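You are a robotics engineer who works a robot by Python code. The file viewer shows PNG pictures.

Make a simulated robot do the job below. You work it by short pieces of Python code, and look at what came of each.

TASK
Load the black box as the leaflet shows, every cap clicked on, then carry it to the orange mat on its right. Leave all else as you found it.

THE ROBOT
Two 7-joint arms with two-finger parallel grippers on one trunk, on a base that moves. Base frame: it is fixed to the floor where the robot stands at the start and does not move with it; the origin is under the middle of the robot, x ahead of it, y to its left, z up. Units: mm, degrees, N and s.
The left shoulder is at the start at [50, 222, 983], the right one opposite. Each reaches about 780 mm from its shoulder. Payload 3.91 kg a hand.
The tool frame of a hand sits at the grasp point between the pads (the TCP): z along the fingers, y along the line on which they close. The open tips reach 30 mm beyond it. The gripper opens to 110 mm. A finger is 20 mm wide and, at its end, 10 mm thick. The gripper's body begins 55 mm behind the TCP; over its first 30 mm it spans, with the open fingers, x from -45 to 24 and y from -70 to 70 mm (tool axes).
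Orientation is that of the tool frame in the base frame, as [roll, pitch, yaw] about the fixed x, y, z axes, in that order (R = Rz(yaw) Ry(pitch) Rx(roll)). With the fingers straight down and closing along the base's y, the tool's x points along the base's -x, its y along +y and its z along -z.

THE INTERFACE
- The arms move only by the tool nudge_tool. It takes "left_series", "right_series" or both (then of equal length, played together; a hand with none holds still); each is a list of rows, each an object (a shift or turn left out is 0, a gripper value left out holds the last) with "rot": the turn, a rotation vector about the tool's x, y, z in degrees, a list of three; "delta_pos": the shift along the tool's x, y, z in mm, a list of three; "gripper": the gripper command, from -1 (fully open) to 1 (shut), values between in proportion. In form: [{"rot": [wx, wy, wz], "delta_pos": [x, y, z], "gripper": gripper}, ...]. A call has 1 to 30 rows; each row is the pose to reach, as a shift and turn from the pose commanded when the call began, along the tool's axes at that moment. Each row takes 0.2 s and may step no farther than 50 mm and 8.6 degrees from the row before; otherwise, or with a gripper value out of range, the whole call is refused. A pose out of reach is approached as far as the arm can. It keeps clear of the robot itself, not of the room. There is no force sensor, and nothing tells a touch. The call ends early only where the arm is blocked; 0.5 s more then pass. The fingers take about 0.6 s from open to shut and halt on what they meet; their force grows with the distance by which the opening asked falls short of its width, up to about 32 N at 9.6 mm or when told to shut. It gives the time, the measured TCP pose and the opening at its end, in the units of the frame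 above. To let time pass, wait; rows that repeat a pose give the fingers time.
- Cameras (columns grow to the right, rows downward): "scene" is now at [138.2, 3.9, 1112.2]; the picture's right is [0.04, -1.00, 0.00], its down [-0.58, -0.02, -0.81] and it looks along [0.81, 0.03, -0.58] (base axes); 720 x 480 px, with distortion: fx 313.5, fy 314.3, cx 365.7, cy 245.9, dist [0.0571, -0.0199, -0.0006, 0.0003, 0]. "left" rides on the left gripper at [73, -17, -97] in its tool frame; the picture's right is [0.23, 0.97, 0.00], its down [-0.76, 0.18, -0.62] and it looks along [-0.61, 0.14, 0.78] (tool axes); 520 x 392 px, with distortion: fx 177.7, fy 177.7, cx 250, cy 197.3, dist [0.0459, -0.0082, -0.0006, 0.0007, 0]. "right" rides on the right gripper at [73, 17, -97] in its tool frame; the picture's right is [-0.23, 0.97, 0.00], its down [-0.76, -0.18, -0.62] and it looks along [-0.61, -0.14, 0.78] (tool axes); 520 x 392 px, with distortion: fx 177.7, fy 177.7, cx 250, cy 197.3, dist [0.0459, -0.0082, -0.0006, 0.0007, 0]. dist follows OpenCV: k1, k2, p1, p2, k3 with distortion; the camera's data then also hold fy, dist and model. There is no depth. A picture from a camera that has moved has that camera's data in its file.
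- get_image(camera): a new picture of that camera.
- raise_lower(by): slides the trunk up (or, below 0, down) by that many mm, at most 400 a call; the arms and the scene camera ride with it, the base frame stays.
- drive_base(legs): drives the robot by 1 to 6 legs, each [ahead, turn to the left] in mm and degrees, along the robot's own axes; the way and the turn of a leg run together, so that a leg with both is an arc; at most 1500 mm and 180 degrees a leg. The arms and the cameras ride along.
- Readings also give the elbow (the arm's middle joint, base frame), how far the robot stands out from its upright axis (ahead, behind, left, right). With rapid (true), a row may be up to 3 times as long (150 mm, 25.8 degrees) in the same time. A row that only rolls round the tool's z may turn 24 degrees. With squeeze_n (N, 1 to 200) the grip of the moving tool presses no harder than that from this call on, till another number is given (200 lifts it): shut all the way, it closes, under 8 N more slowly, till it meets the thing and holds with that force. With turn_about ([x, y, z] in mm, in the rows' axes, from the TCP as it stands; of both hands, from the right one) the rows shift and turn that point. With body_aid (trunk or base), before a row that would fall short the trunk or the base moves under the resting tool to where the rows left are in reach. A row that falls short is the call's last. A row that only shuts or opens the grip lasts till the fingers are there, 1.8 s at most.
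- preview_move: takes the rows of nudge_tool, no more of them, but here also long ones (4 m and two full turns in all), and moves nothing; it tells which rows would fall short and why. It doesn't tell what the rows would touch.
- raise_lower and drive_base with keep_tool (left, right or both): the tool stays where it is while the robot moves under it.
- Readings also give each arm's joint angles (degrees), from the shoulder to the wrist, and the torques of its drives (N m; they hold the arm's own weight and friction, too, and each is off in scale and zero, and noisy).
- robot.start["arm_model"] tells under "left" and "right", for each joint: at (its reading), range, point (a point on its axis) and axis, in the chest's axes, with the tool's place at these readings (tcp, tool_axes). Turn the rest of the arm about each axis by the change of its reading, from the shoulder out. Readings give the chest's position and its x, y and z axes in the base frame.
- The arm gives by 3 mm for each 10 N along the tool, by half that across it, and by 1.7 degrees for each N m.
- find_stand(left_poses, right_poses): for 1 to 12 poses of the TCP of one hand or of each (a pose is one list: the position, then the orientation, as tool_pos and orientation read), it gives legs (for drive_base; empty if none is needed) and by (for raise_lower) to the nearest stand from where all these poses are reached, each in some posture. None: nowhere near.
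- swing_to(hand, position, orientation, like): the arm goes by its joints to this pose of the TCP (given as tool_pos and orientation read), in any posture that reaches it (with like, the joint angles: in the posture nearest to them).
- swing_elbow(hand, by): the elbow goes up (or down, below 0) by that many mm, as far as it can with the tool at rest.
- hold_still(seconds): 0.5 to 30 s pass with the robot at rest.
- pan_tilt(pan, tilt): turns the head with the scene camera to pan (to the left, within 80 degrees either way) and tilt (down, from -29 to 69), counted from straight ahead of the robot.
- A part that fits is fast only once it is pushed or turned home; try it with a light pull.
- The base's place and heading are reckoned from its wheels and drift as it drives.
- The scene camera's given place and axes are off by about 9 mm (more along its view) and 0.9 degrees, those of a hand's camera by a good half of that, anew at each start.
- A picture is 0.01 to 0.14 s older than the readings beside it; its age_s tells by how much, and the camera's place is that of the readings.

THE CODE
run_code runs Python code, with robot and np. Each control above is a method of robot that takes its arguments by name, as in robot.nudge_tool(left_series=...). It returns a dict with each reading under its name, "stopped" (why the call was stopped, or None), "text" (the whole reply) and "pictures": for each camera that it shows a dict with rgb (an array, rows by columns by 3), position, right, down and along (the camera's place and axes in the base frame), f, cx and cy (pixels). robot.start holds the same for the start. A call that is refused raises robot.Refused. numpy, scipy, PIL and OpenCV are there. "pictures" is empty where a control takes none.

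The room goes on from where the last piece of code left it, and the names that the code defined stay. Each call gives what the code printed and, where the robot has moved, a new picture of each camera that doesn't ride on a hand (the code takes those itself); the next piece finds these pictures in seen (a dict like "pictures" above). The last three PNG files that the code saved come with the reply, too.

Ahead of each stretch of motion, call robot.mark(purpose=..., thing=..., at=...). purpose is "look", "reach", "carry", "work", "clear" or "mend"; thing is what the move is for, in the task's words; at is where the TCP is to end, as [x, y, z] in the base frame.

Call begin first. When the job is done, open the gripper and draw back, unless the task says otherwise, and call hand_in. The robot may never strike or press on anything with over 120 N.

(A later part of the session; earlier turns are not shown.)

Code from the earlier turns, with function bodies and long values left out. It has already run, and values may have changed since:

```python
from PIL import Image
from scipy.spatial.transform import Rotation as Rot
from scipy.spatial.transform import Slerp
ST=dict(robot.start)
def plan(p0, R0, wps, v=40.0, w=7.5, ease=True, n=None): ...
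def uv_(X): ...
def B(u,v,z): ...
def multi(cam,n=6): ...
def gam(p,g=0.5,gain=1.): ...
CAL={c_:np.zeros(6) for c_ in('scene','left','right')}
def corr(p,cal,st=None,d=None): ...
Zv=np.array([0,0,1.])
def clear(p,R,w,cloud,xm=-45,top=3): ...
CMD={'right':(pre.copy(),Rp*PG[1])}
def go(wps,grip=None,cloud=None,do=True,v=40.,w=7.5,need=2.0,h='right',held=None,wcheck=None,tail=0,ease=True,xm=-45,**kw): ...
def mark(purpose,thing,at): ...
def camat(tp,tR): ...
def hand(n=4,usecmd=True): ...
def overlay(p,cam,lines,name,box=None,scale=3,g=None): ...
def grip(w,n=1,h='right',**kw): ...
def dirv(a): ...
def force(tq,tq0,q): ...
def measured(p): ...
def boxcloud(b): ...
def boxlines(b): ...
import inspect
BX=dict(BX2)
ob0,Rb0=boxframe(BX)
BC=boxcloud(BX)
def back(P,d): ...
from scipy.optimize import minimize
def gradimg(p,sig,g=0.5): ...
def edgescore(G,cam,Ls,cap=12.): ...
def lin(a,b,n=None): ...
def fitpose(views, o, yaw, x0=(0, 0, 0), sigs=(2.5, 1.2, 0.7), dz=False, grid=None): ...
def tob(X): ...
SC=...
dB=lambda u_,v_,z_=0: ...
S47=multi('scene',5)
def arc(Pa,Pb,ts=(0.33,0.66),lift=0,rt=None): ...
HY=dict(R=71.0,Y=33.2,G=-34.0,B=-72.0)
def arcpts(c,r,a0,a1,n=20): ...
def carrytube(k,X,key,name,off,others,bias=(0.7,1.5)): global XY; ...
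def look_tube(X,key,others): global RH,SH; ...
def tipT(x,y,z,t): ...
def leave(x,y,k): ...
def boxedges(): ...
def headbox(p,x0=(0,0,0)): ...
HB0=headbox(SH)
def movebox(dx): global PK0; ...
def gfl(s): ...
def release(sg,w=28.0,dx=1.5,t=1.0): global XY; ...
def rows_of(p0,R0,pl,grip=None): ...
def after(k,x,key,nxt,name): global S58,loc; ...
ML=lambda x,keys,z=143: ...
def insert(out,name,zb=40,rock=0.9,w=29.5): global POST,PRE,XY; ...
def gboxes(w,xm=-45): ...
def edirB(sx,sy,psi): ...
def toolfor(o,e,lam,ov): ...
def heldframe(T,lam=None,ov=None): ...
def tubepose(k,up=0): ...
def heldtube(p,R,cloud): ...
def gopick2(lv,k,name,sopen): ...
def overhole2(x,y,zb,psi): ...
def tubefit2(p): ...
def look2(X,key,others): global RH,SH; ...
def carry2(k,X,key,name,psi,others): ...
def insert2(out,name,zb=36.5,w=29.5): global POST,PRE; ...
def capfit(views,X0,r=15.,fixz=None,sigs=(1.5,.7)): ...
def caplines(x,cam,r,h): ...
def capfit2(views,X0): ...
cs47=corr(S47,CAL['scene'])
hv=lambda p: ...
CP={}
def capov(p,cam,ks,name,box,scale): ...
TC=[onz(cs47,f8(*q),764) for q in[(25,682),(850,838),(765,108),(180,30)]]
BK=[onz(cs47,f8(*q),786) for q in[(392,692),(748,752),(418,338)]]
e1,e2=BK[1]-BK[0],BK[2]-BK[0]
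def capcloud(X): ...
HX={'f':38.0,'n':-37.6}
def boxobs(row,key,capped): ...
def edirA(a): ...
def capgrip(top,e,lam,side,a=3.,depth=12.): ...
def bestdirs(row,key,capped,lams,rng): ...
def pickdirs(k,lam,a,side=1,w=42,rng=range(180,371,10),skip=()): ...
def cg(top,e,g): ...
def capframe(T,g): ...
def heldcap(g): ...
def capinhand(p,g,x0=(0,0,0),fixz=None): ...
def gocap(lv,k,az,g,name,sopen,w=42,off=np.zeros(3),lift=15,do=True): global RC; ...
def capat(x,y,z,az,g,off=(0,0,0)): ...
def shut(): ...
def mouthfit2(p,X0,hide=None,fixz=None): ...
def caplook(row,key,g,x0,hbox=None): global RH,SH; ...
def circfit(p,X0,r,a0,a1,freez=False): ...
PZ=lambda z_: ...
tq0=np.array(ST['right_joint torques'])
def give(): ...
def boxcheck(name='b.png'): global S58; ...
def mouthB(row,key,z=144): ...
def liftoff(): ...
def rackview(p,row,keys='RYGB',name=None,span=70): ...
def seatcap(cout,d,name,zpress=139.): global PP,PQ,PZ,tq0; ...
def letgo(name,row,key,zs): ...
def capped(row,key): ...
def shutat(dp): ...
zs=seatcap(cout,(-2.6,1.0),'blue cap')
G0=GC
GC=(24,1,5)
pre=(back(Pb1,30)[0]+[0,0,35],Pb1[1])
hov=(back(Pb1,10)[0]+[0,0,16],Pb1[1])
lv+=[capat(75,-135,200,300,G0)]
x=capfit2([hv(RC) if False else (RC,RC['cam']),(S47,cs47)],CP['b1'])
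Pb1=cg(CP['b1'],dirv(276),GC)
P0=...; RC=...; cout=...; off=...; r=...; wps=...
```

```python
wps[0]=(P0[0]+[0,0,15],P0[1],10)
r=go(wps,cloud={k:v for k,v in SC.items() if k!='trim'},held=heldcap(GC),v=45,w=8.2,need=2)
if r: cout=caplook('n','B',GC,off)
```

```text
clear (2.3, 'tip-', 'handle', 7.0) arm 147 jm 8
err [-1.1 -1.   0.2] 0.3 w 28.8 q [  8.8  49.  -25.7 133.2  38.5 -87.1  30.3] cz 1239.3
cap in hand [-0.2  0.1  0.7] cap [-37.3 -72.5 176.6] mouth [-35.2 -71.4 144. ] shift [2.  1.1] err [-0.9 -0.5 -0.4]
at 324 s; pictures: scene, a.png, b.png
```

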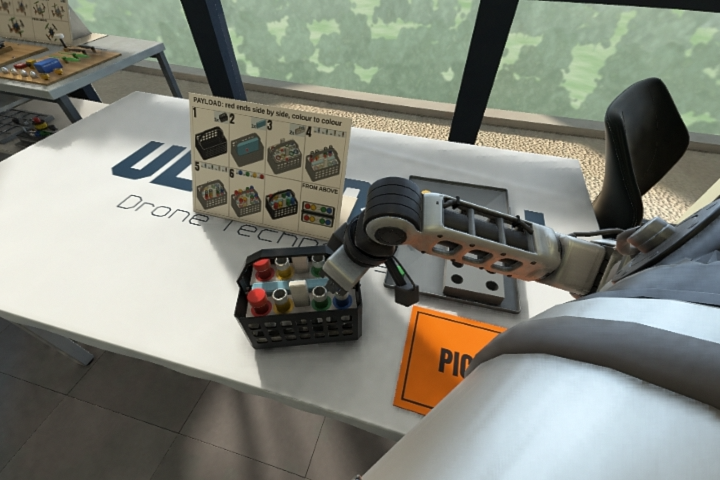

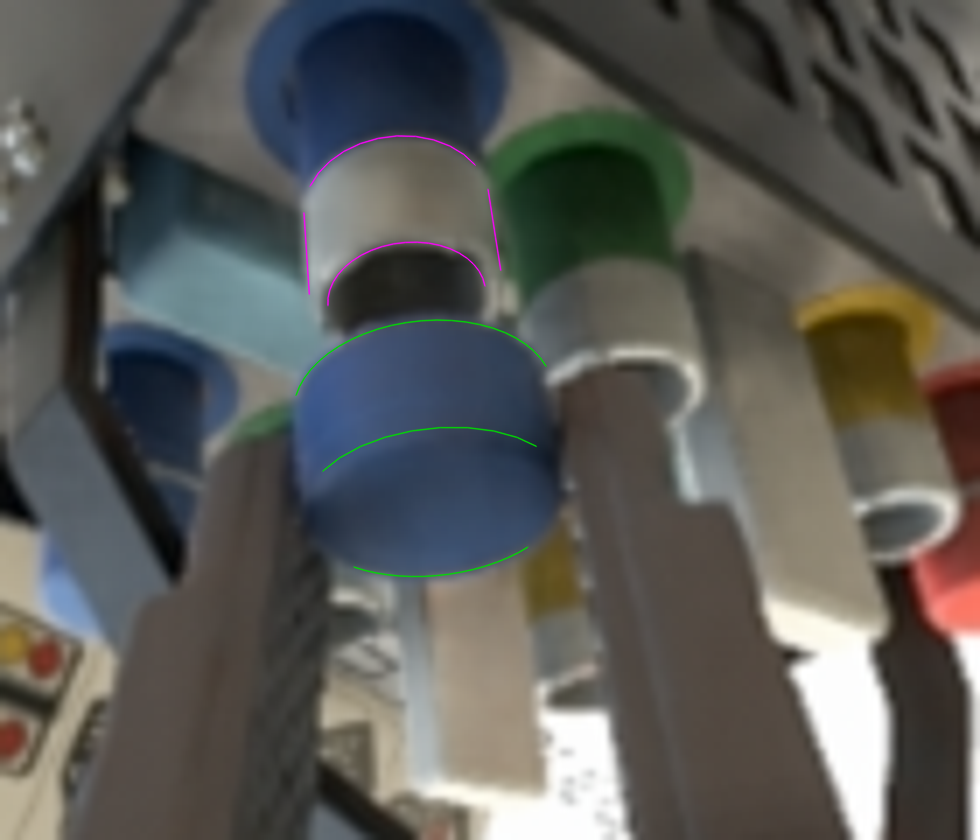

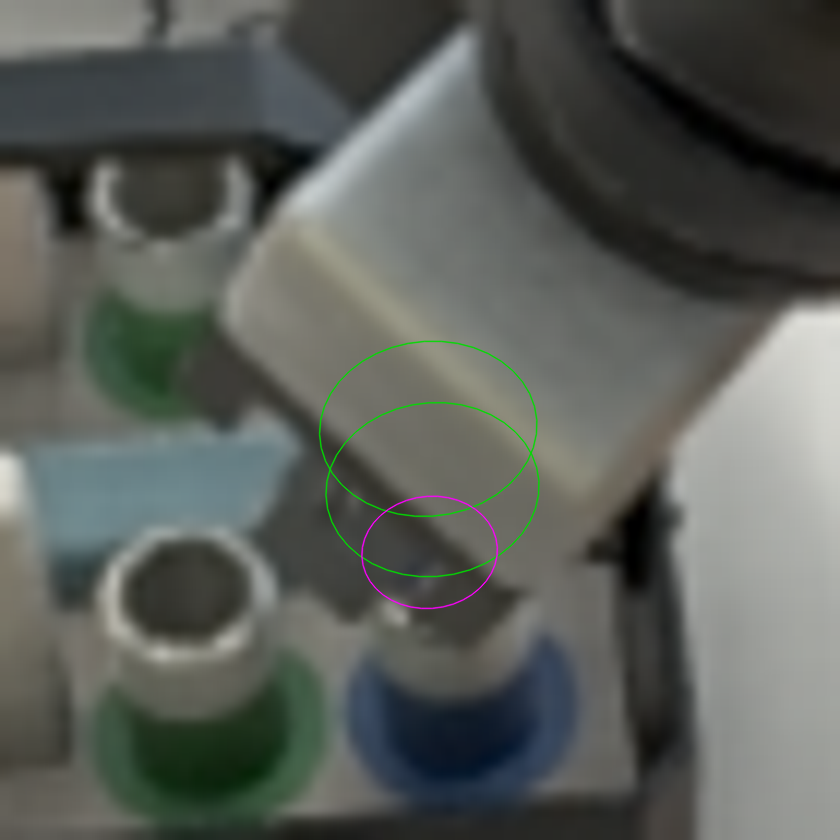

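```python
def turnopts(cout,d,row,key,cp):
    C=cout[1]; p0,R0=CMD['right']; zc=tob(C)[2]; cl=boxobs(row,key,cp)
    for t in(-12,-8,-4,0,4,8,12):
        dR=Rot.from_euler('z',t,degrees=True); f=lambda z_:(C+dR.apply(p0-C)+Rb0.apply([d[0],d[1],z_-zc]),dR*R0)
        print(t,[clear(*f(z_),w_,cl,top=1)[0] for z_,w_ in((166,28.8),(154,28.8),(147.5,34.5))],clear(*back(f(147.5),25),34.5,cl,top=1)[0])
turnopts(cout,(2,1.1),'n','B','')
```

```text
-12 [(3.1, 'tip-', 'handle'), (5.7, 'tip-', 'handle'), (-0.3, 'tip+', 'tG')] (6.9, 'tip-', 'handle')
-8 [(2.9, 'tip-', 'handle'), (5.3, 'tip-', 'handle'), (-0.0, 'tip+', 'tG')] (5.6, 'tip-', 'handle')
-4 [(2.7, 'tip-', 'handle'), (4.0, 'fin-', 'handle'), (0.7, 'tip+', 'tG')] (4.2, 'tip-', 'handle')
0 [(2.6, 'tip-', 'handle'), (2.7, 'fin-', 'handle'), (1.3, 'fin-', 'handle')] (3.2, 'tip-', 'handle')
4 [(2.5, 'tip-', 'handle'), (2.1, 'fin-', 'handle'), (0.5, 'fin-', 'handle')] (2.7, 'tip-', 'handle')
8 [(2.4, 'tip-', 'handle'), (1.5, 'fin-', 'handle'), (-0.9, 'fin-', 'handle')] (2.2, 'tip-', 'handle')
12 [(1.0, 'fin-', 'handle'), (0.4, 'fin-', 'handle'), (-1.3, 'fin-', 'handle')] (1.8, 'tip-', 'handle')
at 324 s; pictures: none, as the robot has not moved
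```

```python
def seatcap(cout,d,name,zpress=139.,d2=(0,0),turn=0):
    global PZ,tq0,PP,PQ
    C=cout[1]; p0,R0=CMD['right']; zc=tob(C)[2]; dR=Rot.from_euler('z',turn,degrees=True)
    P1=lambda z_,dd=d:(C+dR.apply(p0-C)+Rb0.apply([dd[0],dd[1],z_-zc]),dR*R0); PZ=lambda z_:P1(z_,np.add(d,d2)); tq0=np.array(ST['right_joint torques'])
    mark('work',name,PZ(147.5)[0]); obs={k:v for k,v in SC.items() if k in('handle','k1','k2')}
    r=go([(*P1(164),7),(*P1(152),4)],cloud=obs,need=1.0)
    if not r: return False
    e=give()
    if e[2]>2.6:
        p=hand(3); overlay(p,p['cam'],[],'a.png',box=(190,110,330,230),scale=6,g=(0.8,)); print('BLOCKED'); return False
    go([(*PZ(149),4),(*PZ(zpress),4)]); e=give(); print('cap top at',round(zpress+e[2],1)); PP=hand(3)
    go([(*PZ(zpress+e[2]+6.5),6)]); PQ=hand(3)
    im=np.hstack([np.array(Image.fromarray(gam(p,0.8)).crop((205,110,315,230)).resize((550,600),Image.BICUBIC)) for p in(PP,PQ)]); Image.fromarray(im).save('a.png'); return zpress+e[2]
zs=seatcap(cout,(1.8,0.9),'blue cap',d2=(-1.8,-0.8),turn=-1.5)
```

```text
clear (2.8, 'tip-', 'handle', 0.53) arm 127 jm 12
err [-0.3  0.2  0.1] 0.3 w 28.8 q [  6.9  47.6 -27.5 130.2  34.4 -83.9  30.8] cz 1239.3
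   give [-0.   0.8 -0.1] F [ 0.7 -1.3  1.6] w 28.8
err [-0.8  0.4  8.4] 1.1 w 28.8 q [  5.6  47.7 -27.7 130.2  32.8 -82.3  30.9] cz 1238.8
   give [-0.3  0.6  8.2] F [ 2.8  1.1 15.2] w 28.8
cap top at 147.2
err [-0.6 -0.7 -1.3] 0.3 w 28.8 q [  6.4  48.1 -27.1 131.   34.5 -84.1  31.1] cz 1238.6
at 327 s; pictures: scene, a.png
```

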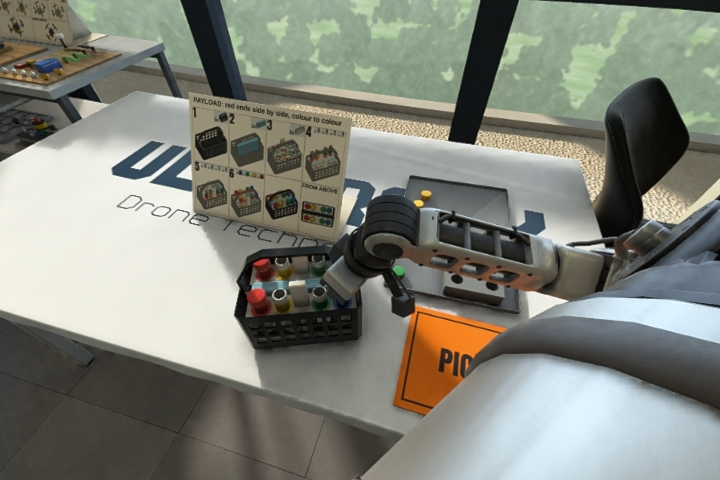

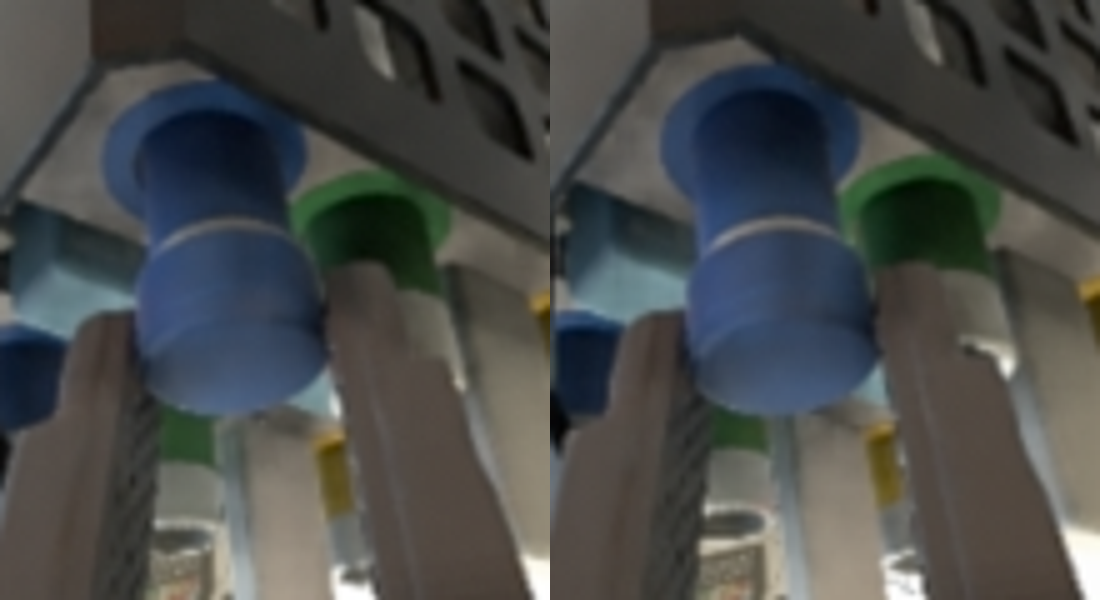

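```python
def letgo(name,row,key,zs,w=33.6):
    go([(*PZ(zs),6)]); mark('clear',name,back(CMD['right'],45)[0]); grip(w); capped(row,key)
    P0=CMD['right']; return [(*back(P0,16),12),(back(P0,42)[0]+[0,0,6],P0[1],25)]
lv=letgo('blue cap','n','B',zs); G0=GC; GC=(30,1,4.5)
lv+=[capat(-15,-150,195,242,G0)]
cx=gocap(lv,'g1',274,GC,'green cap',2.6,w=42,lift=10)
boxcheck()
```

```text
err [1.2 0.5 1.2] 0.4 w 28.8 q [  5.9  47.9 -27.5 130.3  33.8 -83.   30.9] cz 1238.7
width 33.9
clear (2.9, 'tip-', 'c_nB', 0.74) arm 111 jm 8
err [ 0.1  0.5 -0.5] 0.3 w 41.8 q [ -4.   53.1 -13.6  82.6  76.6 -47.8 -47.5] cz 1241.4
cap in grip [-3.5  1.   0. ] err [-0.5  0.3  0.1]
box moved [ 0.6 -0.4  0.3]
{'x': 706.8, 'y': 311.3, 'z': 750.9, 'yaw': 1.0}
at 332 s; pictures: scene, c.png, b.png
```

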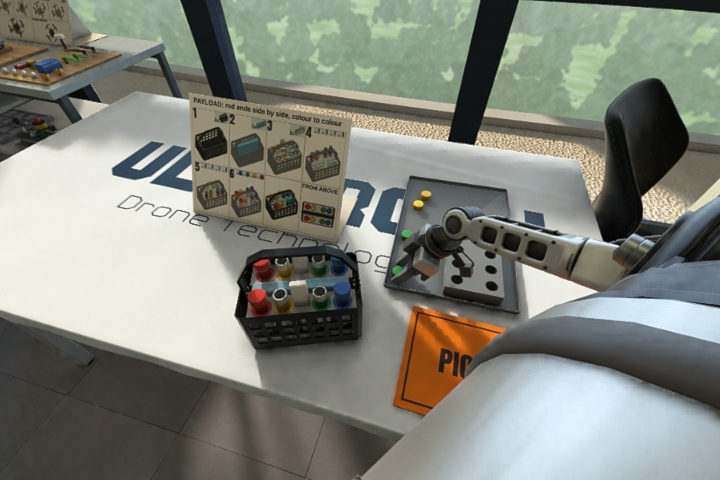

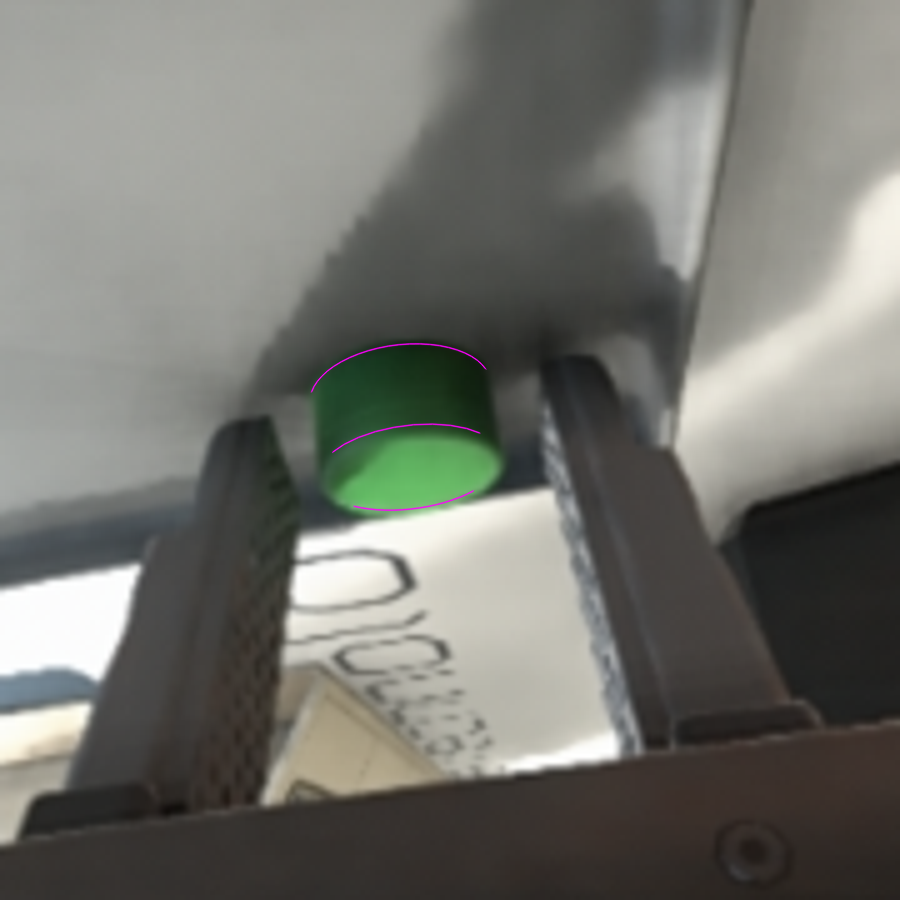

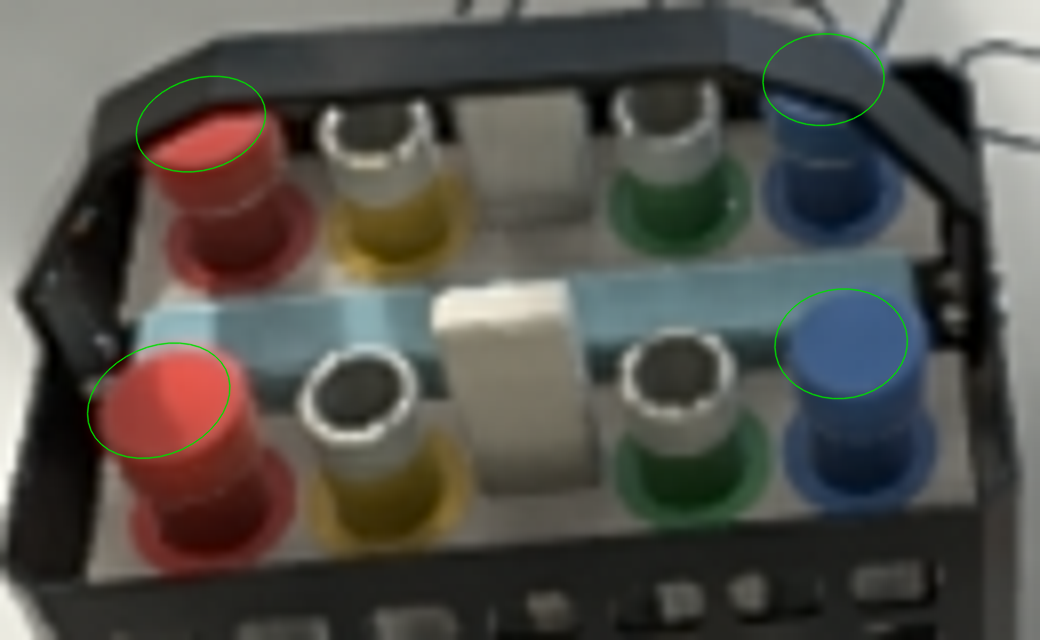

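```python
if shutat(-1.2*dirv(274)-0.8*Zv):
    SC.pop('cap_g1'); off=(-2.0,0,0.8); X,Y=HX['n']+0.8,HY['G']+1.0; GH=GC
    wps=liftoff()+[capat(40,-150,175,258,GC),capat(-10,-118,212,252,GC),capat(-44,-70,205,247,GC),capat(X-5,Y-12,192,246,GC,off),(*capat(X,Y,176.5,246,GC,off),15)]
    mark('carry','green cap',capat(X,Y,147.5,246,GC,off)[0])
    r=go(wps,cloud=SC,held=heldcap(GC),v=45,w=8.2,need=2.5)
    if r: cout=caplook('n','G',GC,off); turnopts(cout,cout[0],'n','G','RB')
```

```text
width 28.7 [ 0.2 -0.   0.2]
clear (3.8, 'fin-', 'handle', 7.0) arm 115 jm 11
err [ 0.8 -0.6 22.5] 4.6 w 28.7 q [ 11.1  50.1 -26.1 133.   41.9 -76.7  14.9] cz 1237.9
cap in hand [-2.   0.1  0.6] cap [-35.6 -32.7 188.1] mouth [-32.8 -30.7 144. ] shift [2.8 2.1] err [ 0.8  0.3 22.8]
-12 [(-1.4, 'tip+', 'post'), (-1.6, 'tip+', 'post'), (-0.3, 'tip+', 'post')] (0.7, 'tip-', 'tB')
-8 [(-0.3, 'tip+', 'post'), (-0.5, 'tip+', 'post'), (0.3, 'tip+', 'post')] (1.7, 'tip-', 'tB')
-4 [(0.8, 'tip+', 'post'), (0.6, 'tip+', 'post'), (1.2, 'tip+', 'post')] (2.8, 'tip-', 'tB')
0 [(1.7, 'tip+', 'post'), (1.6, 'tip+', 'post'), (1.9, 'car-', 'handle')] (4.2, 'tip-', 'tB')
4 [(2.5, 'tip+', 'post'), (1.7, 'car-', 'handle'), (0.1, 'car-', 'handle')] (3.6, 'fin-', 'handle')
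8 [(2.0, 'fin-', 'handle'), (0.1, 'car-', 'handle'), (-1.8, 'car-', 'handle')] (1.6, 'fin-', 'handle')
12 [(0.6, 'fin-', 'handle'), (-1.4, 'car-', 'handle'), (-3.6, 'car-', 'handle')] (-0.6, 'fin-', 'handle')
at 336 s; pictures: scene, a.png, b.png
```

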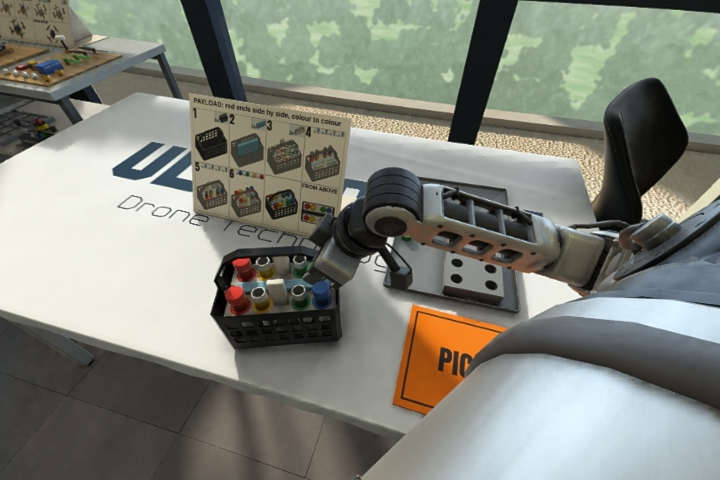

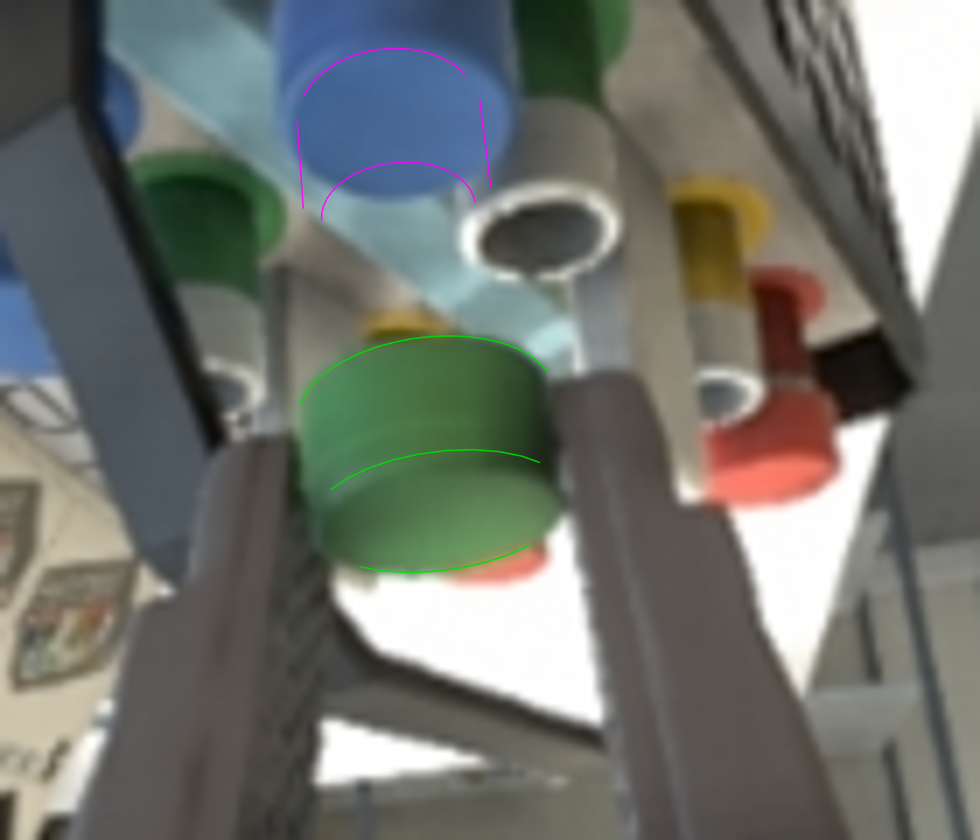

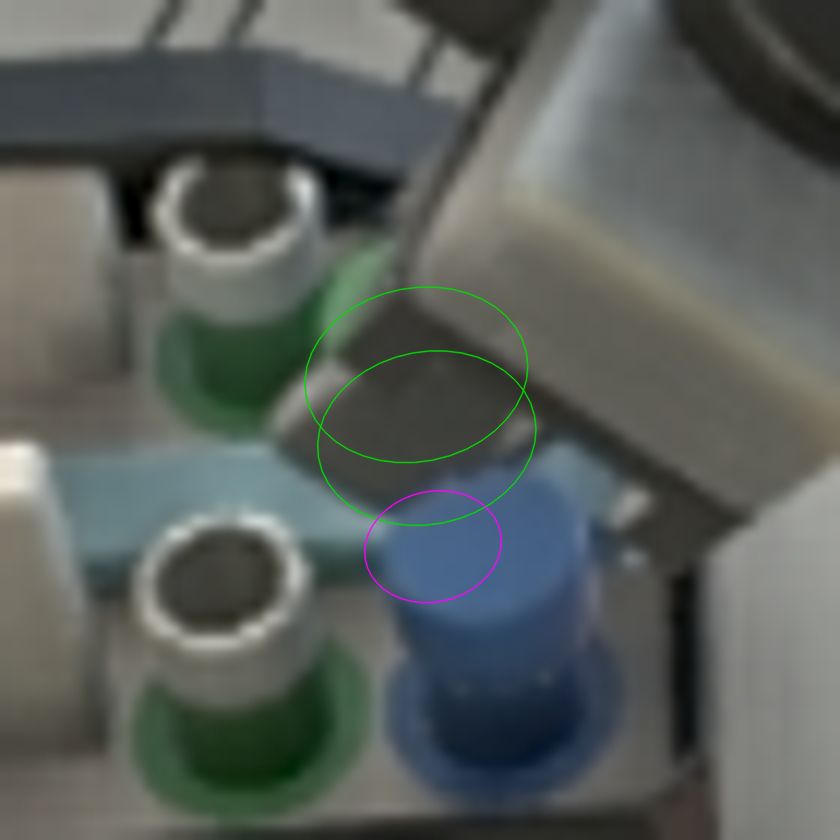

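```python
Image.fromarray(gam(RH,0.7)).resize((1040,784),Image.BICUBIC).save('a.png')
hb=fitpose([(SH,corr(SH,CAL['scene']),boxedges())],ob0,BX['yaw'],(0,33,0),sigs=(2,1.3,.7),grid=(6,3))[0]-HB0; print(hb)
bt=dict(BX); bt['x']+=hb[0]; bt['y']+=hb[1]; bt['yaw']+=hb[2]
overlay(SH,corr(SH,CAL['scene']),boxlines(bt),'b.png',box=(195,195,385,365),scale=6,g=(0.7,))
pm=(np.mean([m[0] for m in measured(RH)],0),Rot.concatenate([m[1] for m in measured(RH)]).mean())
print(clear(*pm,28.7,boxcloud(bt),top=4),heldcap(GC)(*pm,boxcloud(bt)),force(ST['right_joint torques'],tq0,ST['right_joint angles']))
```

```text
[ 0.8 38.2 -1.3]
[(3.1, 'tip-', 'handle'), (30.0, 'fin-', 'handle'), (34.0, 'tip+', 'handle'), (45.9, 'fin+', 'handle')] (10.1, 'cap', 'handle') [ 6.  -3.4 36.4]
at 336 s; pictures: a.png, b.png
```

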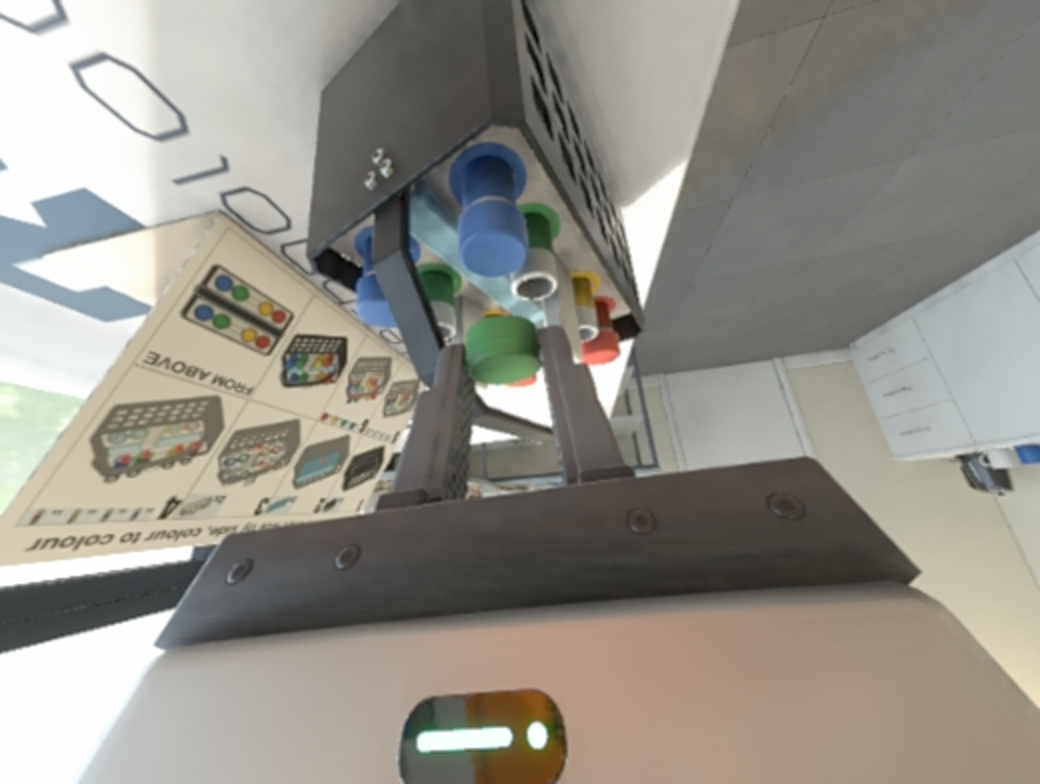

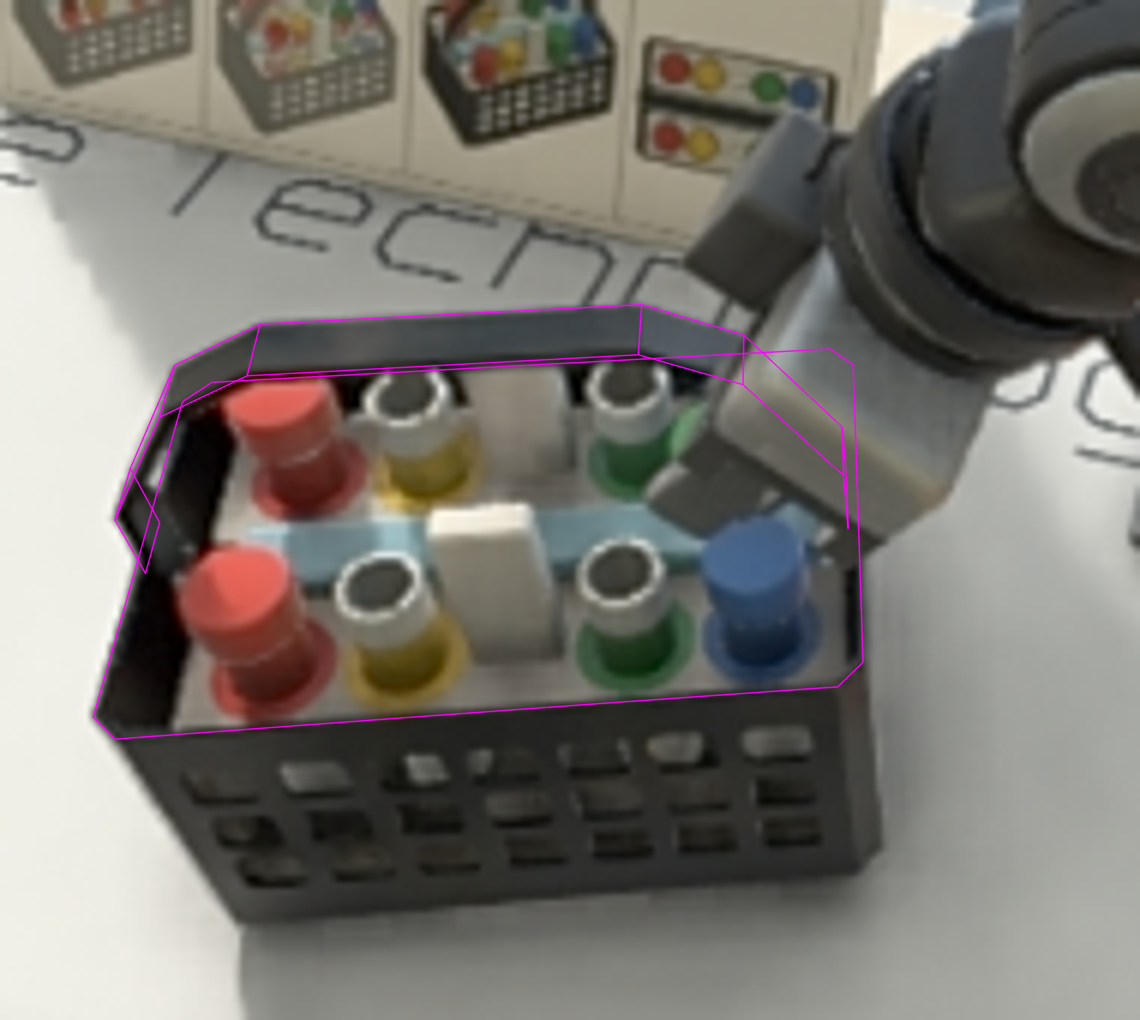

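```python
def pathsamples(p0,R0,pl,n=5):
    pts=[(np.array(p0,float),R0,0.)]+list(pl); out=[]
    def chord(a,b):
        sl=Slerp([0,1],Rot.concatenate([a[1],b[1]])); m=max(2,int(np.linalg.norm(a[0]-b[0])/7)+1)
        return [(a[0]*(1-t)+b[0]*t,sl(t),a[2]*(1-t)+b[2]*t) for t in np.linspace(0,1,m+1)[1:]]
    for a,b in zip(pts[:-1],pts[1:]): out+=chord(a,b)
    mids=[((a[0]+b[0])/2,Rot.concatenate([a[1],b[1]]).mean(),(a[2]+b[2])/2) for a,b in zip(pts[:-1],pts[1:])]
    for a,b in zip(mids[:-1],mids[1:]): out+=chord(a,b)
    return out
sg_=inspect.getsource(go).replace("fine=plan(p0,R0,wps,8,3,False)","fine=pathsamples(p0,R0,pl)"); exec(sg_)
# the path just run, as rows, against the box where it stood
ps=cg(CP['g1'],dirv(274),GC); ps=(ps[0]-1.2*dirv(274)-0.8*Zv,ps[1]); pl=plan(*ps,wps,45,8.2)
print(sorted([(min(clear(p,R,28.7,{'h':BC['handle']},top=1)[0][0],heldcap(GC)(p,R,{'h':BC['handle']})[0]),round(s,2)) for p,R,s in pathsamples(*ps,pl)])[:4])
print([tob(p+R.apply([0,0,30])) for p,R,s in pl])
mark('mend','green cap',CMD['right'][0]+[0,0,40])
p0,R0=CMD['right']; r=go([(p0+[0,0,24],R0,14),(p0+Rb0.apply([-12,-2,38]),R0,12)])
S59=multi('scene',6); hb=headbox(S59,hb+HB0)-HB0; print(hb); movebox(hb)
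overlay(S59,corr(S59,CAL['scene']),boxlines(BX),'b.png',box=(195,195,385,365),scale=5,g=(0.7,)); print(uv_(ob0))
```

```text
[(1.4, np.float64(5.23)), (1.4, np.float64(5.23)), (1.6, np.float64(5.48)), (2.7, np.float64(5.42))]
[array([  90.6, -205.5,   14.2]), array([  89.7, -207.7,   30.5]), array([  88. , -212.4,   54.3]), array([  79.6, -203.8,   83.2]), array([  64.1, -180.7,  117.5]), array([  48.6, -157.7,  151.8]), array([  25.6, -136.4,  180.4]), array([  -5. , -116.7,  203.2]), array([-30.3, -83.7, 201.5]), array([-41.3, -47.5, 187.7]), array([-37.8, -35.6, 175.3]), array([-36. , -31.3, 169.7])]
err [-1.7  0.7 -0.4] 0.3 w 28.7 q [ 14.3  50.2 -25.5 135.5  47.8 -83.1  17. ] cz 1237.8
[ 0.7 38.6 -1.2]
{'x': 707.5, 'y': 349.9, 'z': 750.9, 'yaw': -0.2}
[506.1 605.7 750.9]
at 337 s; pictures: scene, b.png
```

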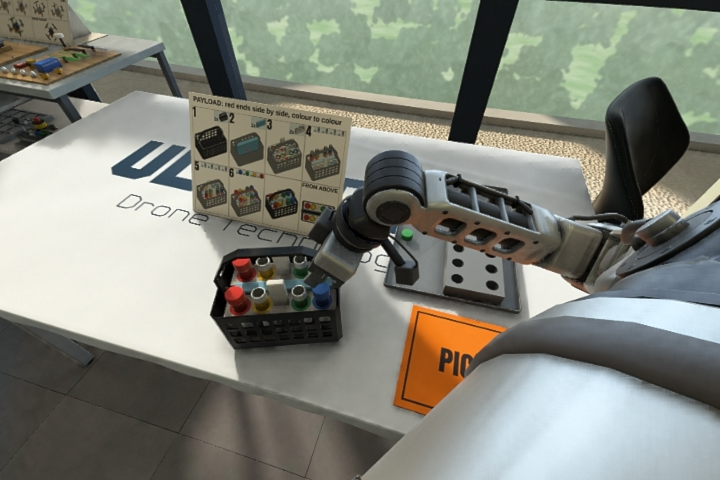

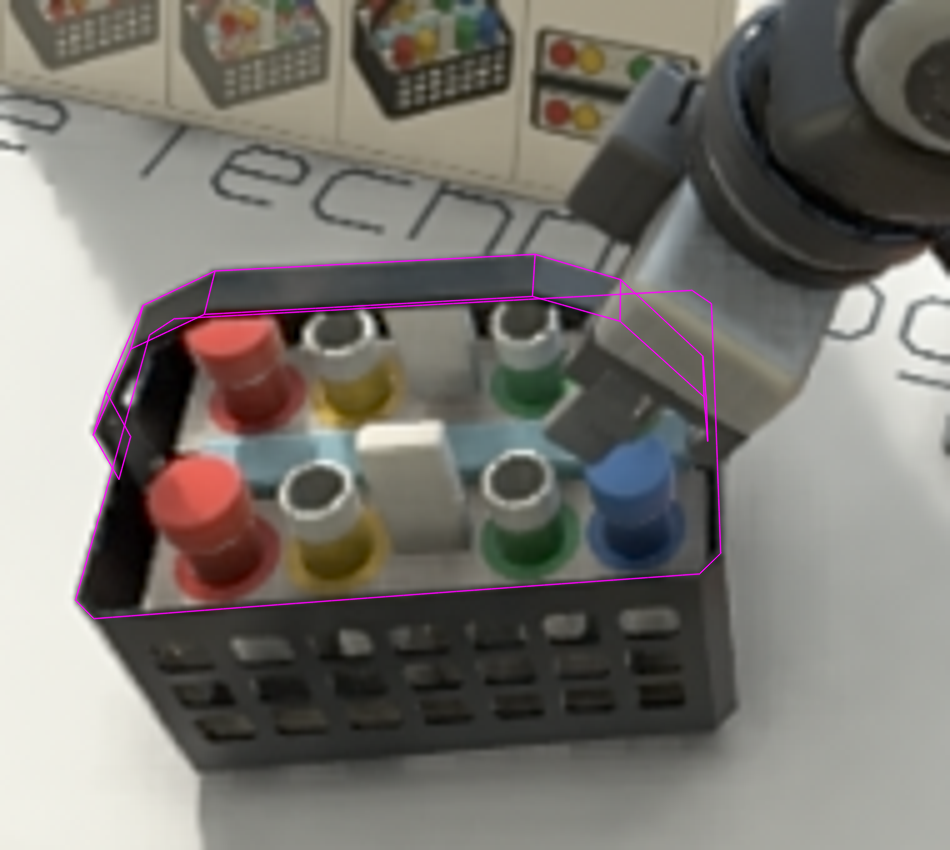

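```python
sg_=sg_.replace("worst.append((*c,round(s,2)))","""j=min(len(pl)-1,int(np.searchsorted([a[2] for a in pl],s-1e-9))); pen=max(0,np.linalg.norm(pl[j][0]-(pl[j-1][0] if j else p0))-15)*0.25
            worst.append((round(c[0]-pen,1),*c[1:],round(s,2)))""").replace("if held: worst.append((*held(p,R,cloud),round(s,2)))","if held: c=held(p,R,cloud); worst.append((round(c[0]-pen,1),*c[1:],round(s,2)))"); exec(sg_)
X,Y=HX['n']+0.3,HY['G']+0.5
mark('carry','green cap',capat(X,Y,147.5,246,GC,off)[0])
r=go([capat(X-9,Y-16,198,246,GC,off),capat(X-2,Y-5,185,246,GC,off),capat(X,Y,176.5,246,GC,off)],cloud=SC,held=heldcap(GC),v=14,need=2.5)
if r: cout=caplook('n','G',GC,off); turnopts(cout,cout[0],'n','G','RB')
```

```text
clear (4.3, 'fin-', 'handle', np.float64(2.71)) arm 133 jm 10
err [ 2.2 -0.8  0.6] 0.4 w 28.7 q [ 18.1  41.6 -33.3 125.7  39.7 -81.2  15.5] cz 1237.9
cap in hand [-0.7  0.6  1.6] cap [-36.6 -35.4 177.5] mouth [-34.8 -34.8 144. ] shift [1.8 0.6] err [ 1.6 -0.9  0.4]
-12 [(-0.0, 'tip+', 'post'), (-0.2, 'tip+', 'post'), (-0.1, 'tip+', 'post')] (10.3, 'tip-', 'tB')
-8 [(1.1, 'tip+', 'post'), (1.0, 'tip+', 'post'), (1.1, 'tip+', 'post')] (8.7, 'fin-', 'handle')
-4 [(2.3, 'tip+', 'post'), (2.2, 'tip+', 'post'), (2.5, 'tip+', 'post')] (6.9, 'fin-', 'handle')
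0 [(3.5, 'tip+', 'post'), (3.4, 'tip+', 'post'), (3.0, 'car-', 'handle')] (5.1, 'fin-', 'handle')
4 [(3.4, 'fin-', 'handle'), (4.6, 'tip+', 'post'), (1.1, 'car-', 'handle')] (3.5, 'fin-', 'handle')
8 [(2.5, 'fin-', 'handle'), (3.8, 'fin-', 'handle'), (-0.3, 'car-', 'handle')] (1.9, 'fin-', 'handle')
12 [(1.3, 'fin-', 'handle'), (2.4, 'fin-', 'handle'), (-1.4, 'car-', 'handle')] (0.2, 'fin-', 'handle')
at 338 s; pictures: scene, a.png, b.png
```

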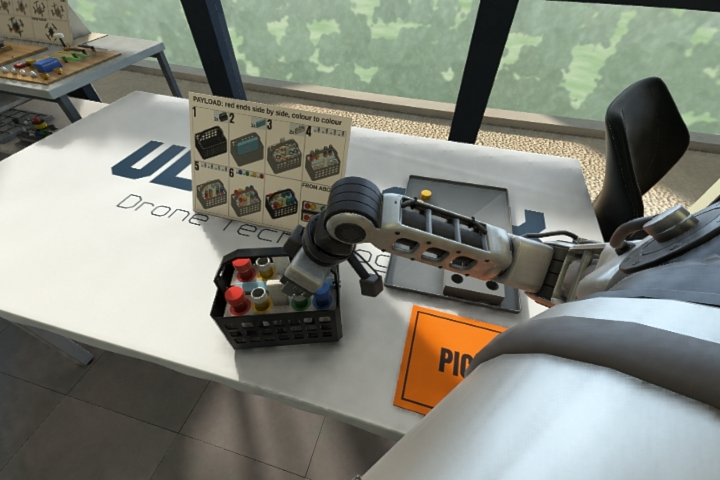

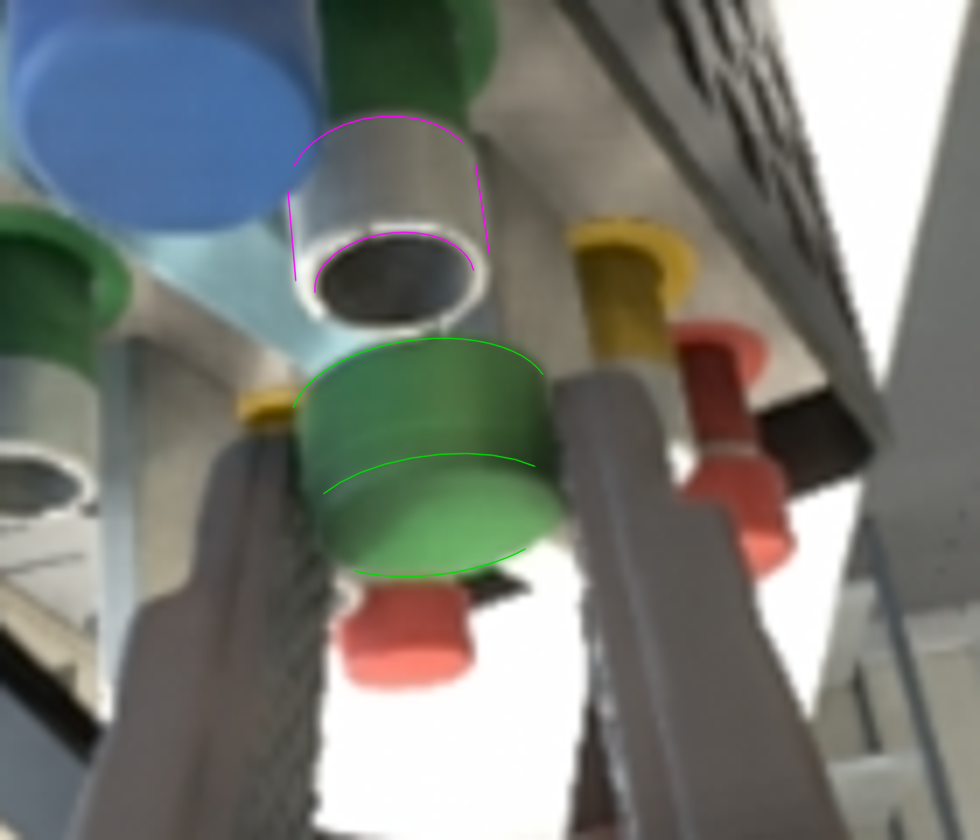

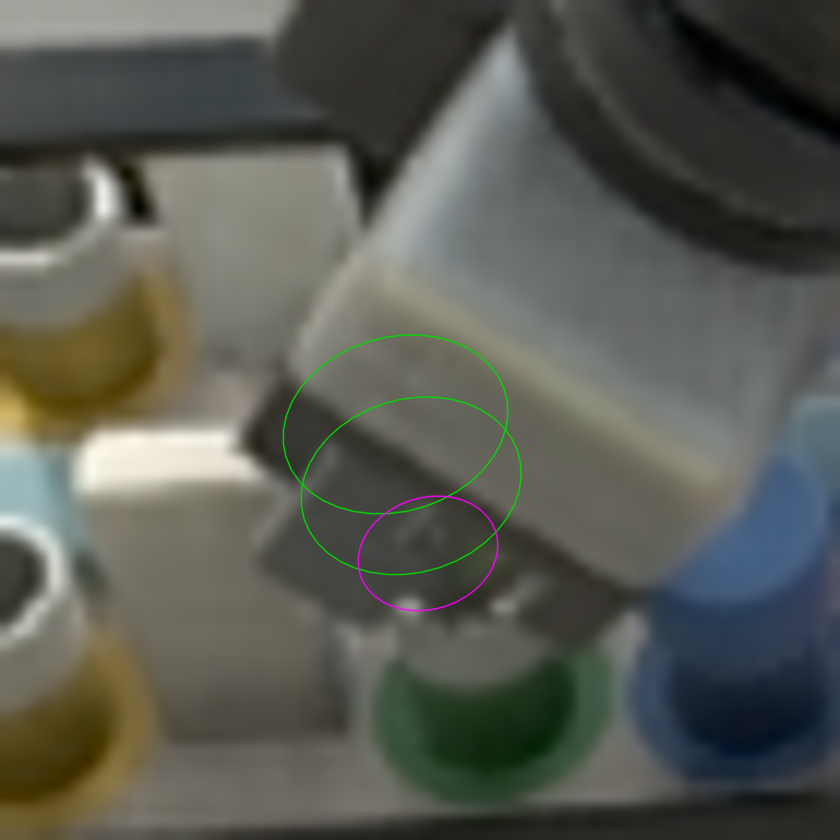

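```python
zs=seatcap(cout,(1.6,0.4),'green cap',zpress=139.5,d2=(-1.5,-0.3))
```

```text
clear (3.5, 'tip+', 'k2', np.float64(1.34)) arm 111 jm 19
err [-0.3  1.1  7.8] 1.0 w 28.7 q [ 16.1  41.2 -34.4 123.6  37.1 -77.4  14.6] cz 1238.3
   give [0.1 0.6 7.7] F [ 2.1  2.2 11.1] w 28.7
BLOCKED
at 340 s; pictures: scene, a.png
```

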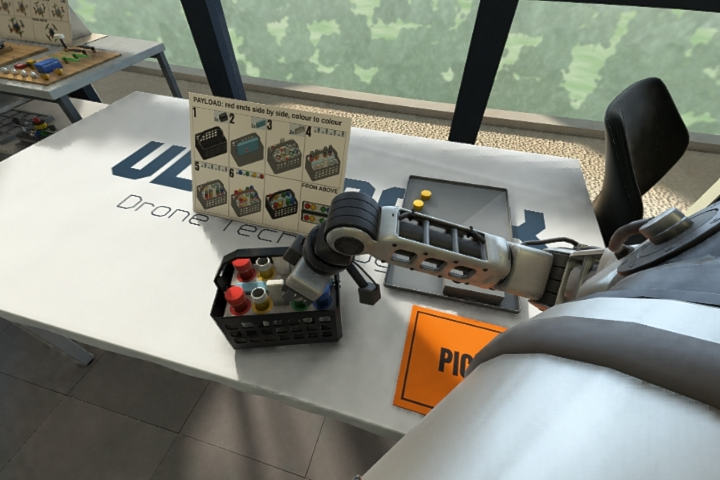

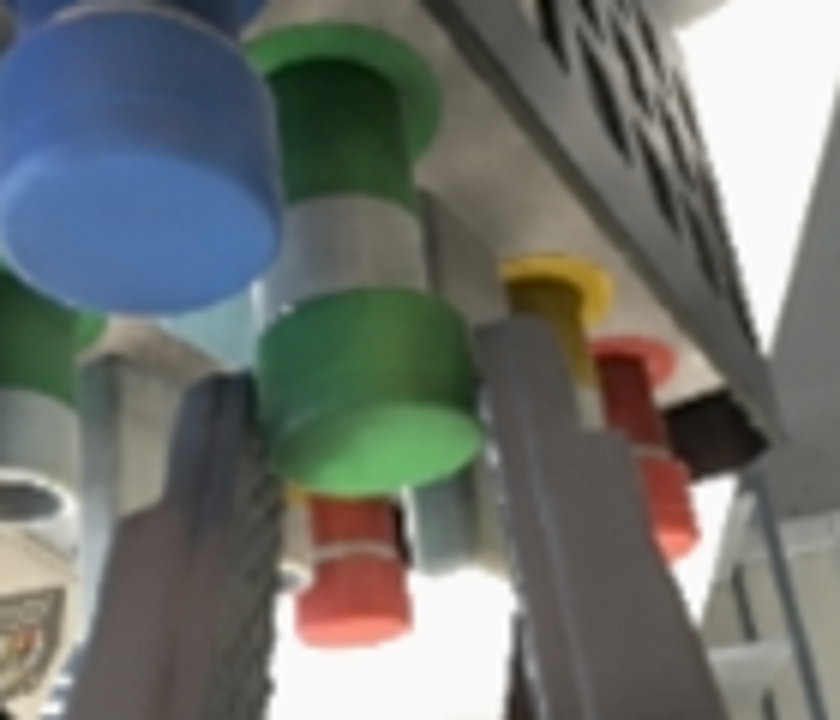

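```python
def contactfit(p,g,x0):
    T=(np.mean([m[0] for m in measured(p)],0),Rot.concatenate([m[1] for m in measured(p)]).mean()); p=dict(p); p['T']=T; p['cam']=cam=camat(*T)
    o,Rf=capframe(T,g); c=Rf.inv().apply(cam['position']-o); az=np.degrees(np.arctan2(c[1],c[0])); G=gradimg(p,0.8,0.8)
    fit=lambda m,x:minimize(lambda x:-edgescore(G,cam,[Rf.apply(l)+o for l in m(x)]),x,method='Nelder-Mead',options=dict(initial_simplex=np.vstack([x,x+np.eye(2)]),xatol=.02,fatol=1e-5)).x
    zb=x0[2]-14.2
    mc=lambda x:[arcpts([x[0],x[1],zb],14.7,az-75,az+75,30)]; xc=fit(mc,np.array(x0[:2]))
    mt=lambda x:[arcpts([x[0],x[1],zb-15.8],12,az-50,az+70,24),lin([x[0]+12*np.cos(np.radians(az-84)),x[1]+12*np.sin(np.radians(az-84)),zb-3],[x[0]+12*np.cos(np.radians(az-84)),x[1]+12*np.sin(np.radians(az-84)),zb-22],10),lin([x[0]+12*np.cos(np.radians(az+84)),x[1]+12*np.sin(np.radians(az+84)),zb-3],[x[0]+12*np.cos(np.radians(az+84)),x[1]+12*np.sin(np.radians(az+84)),zb-22],10)]
    mt=lambda x,m=mt:[arcpts([x[0],x[1],zb-15.8],12,az-60,az+60,24)]+m(x)[1:]
    xt=fit(mt,xc.copy()); print('cap',xc,'tube',xt,'shift in box',Rb0.inv().apply(Rf.apply(np.r_[xt-xc,0])))
    overlay(p,cam,[(Rf.apply(l)+o,(255,255,0)) for l in mc(xc)]+[Rf.apply(l)+o for l in mt(xt)],'a.png',box=(215,120,295,200),scale=12,g=(0.7,)); return Rb0.inv().apply(Rf.apply(np.r_[xt-xc,0]))[:2]
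Rk=hand(6); dd=contactfit(Rk,GC,(-1.3,0.3,1.1))
```

```text
cap [-0.6  0.3] tube [0.1 1.3] shift in box [ 0.7 -1.  -0. ]
at 340 s; pictures: a.png
```

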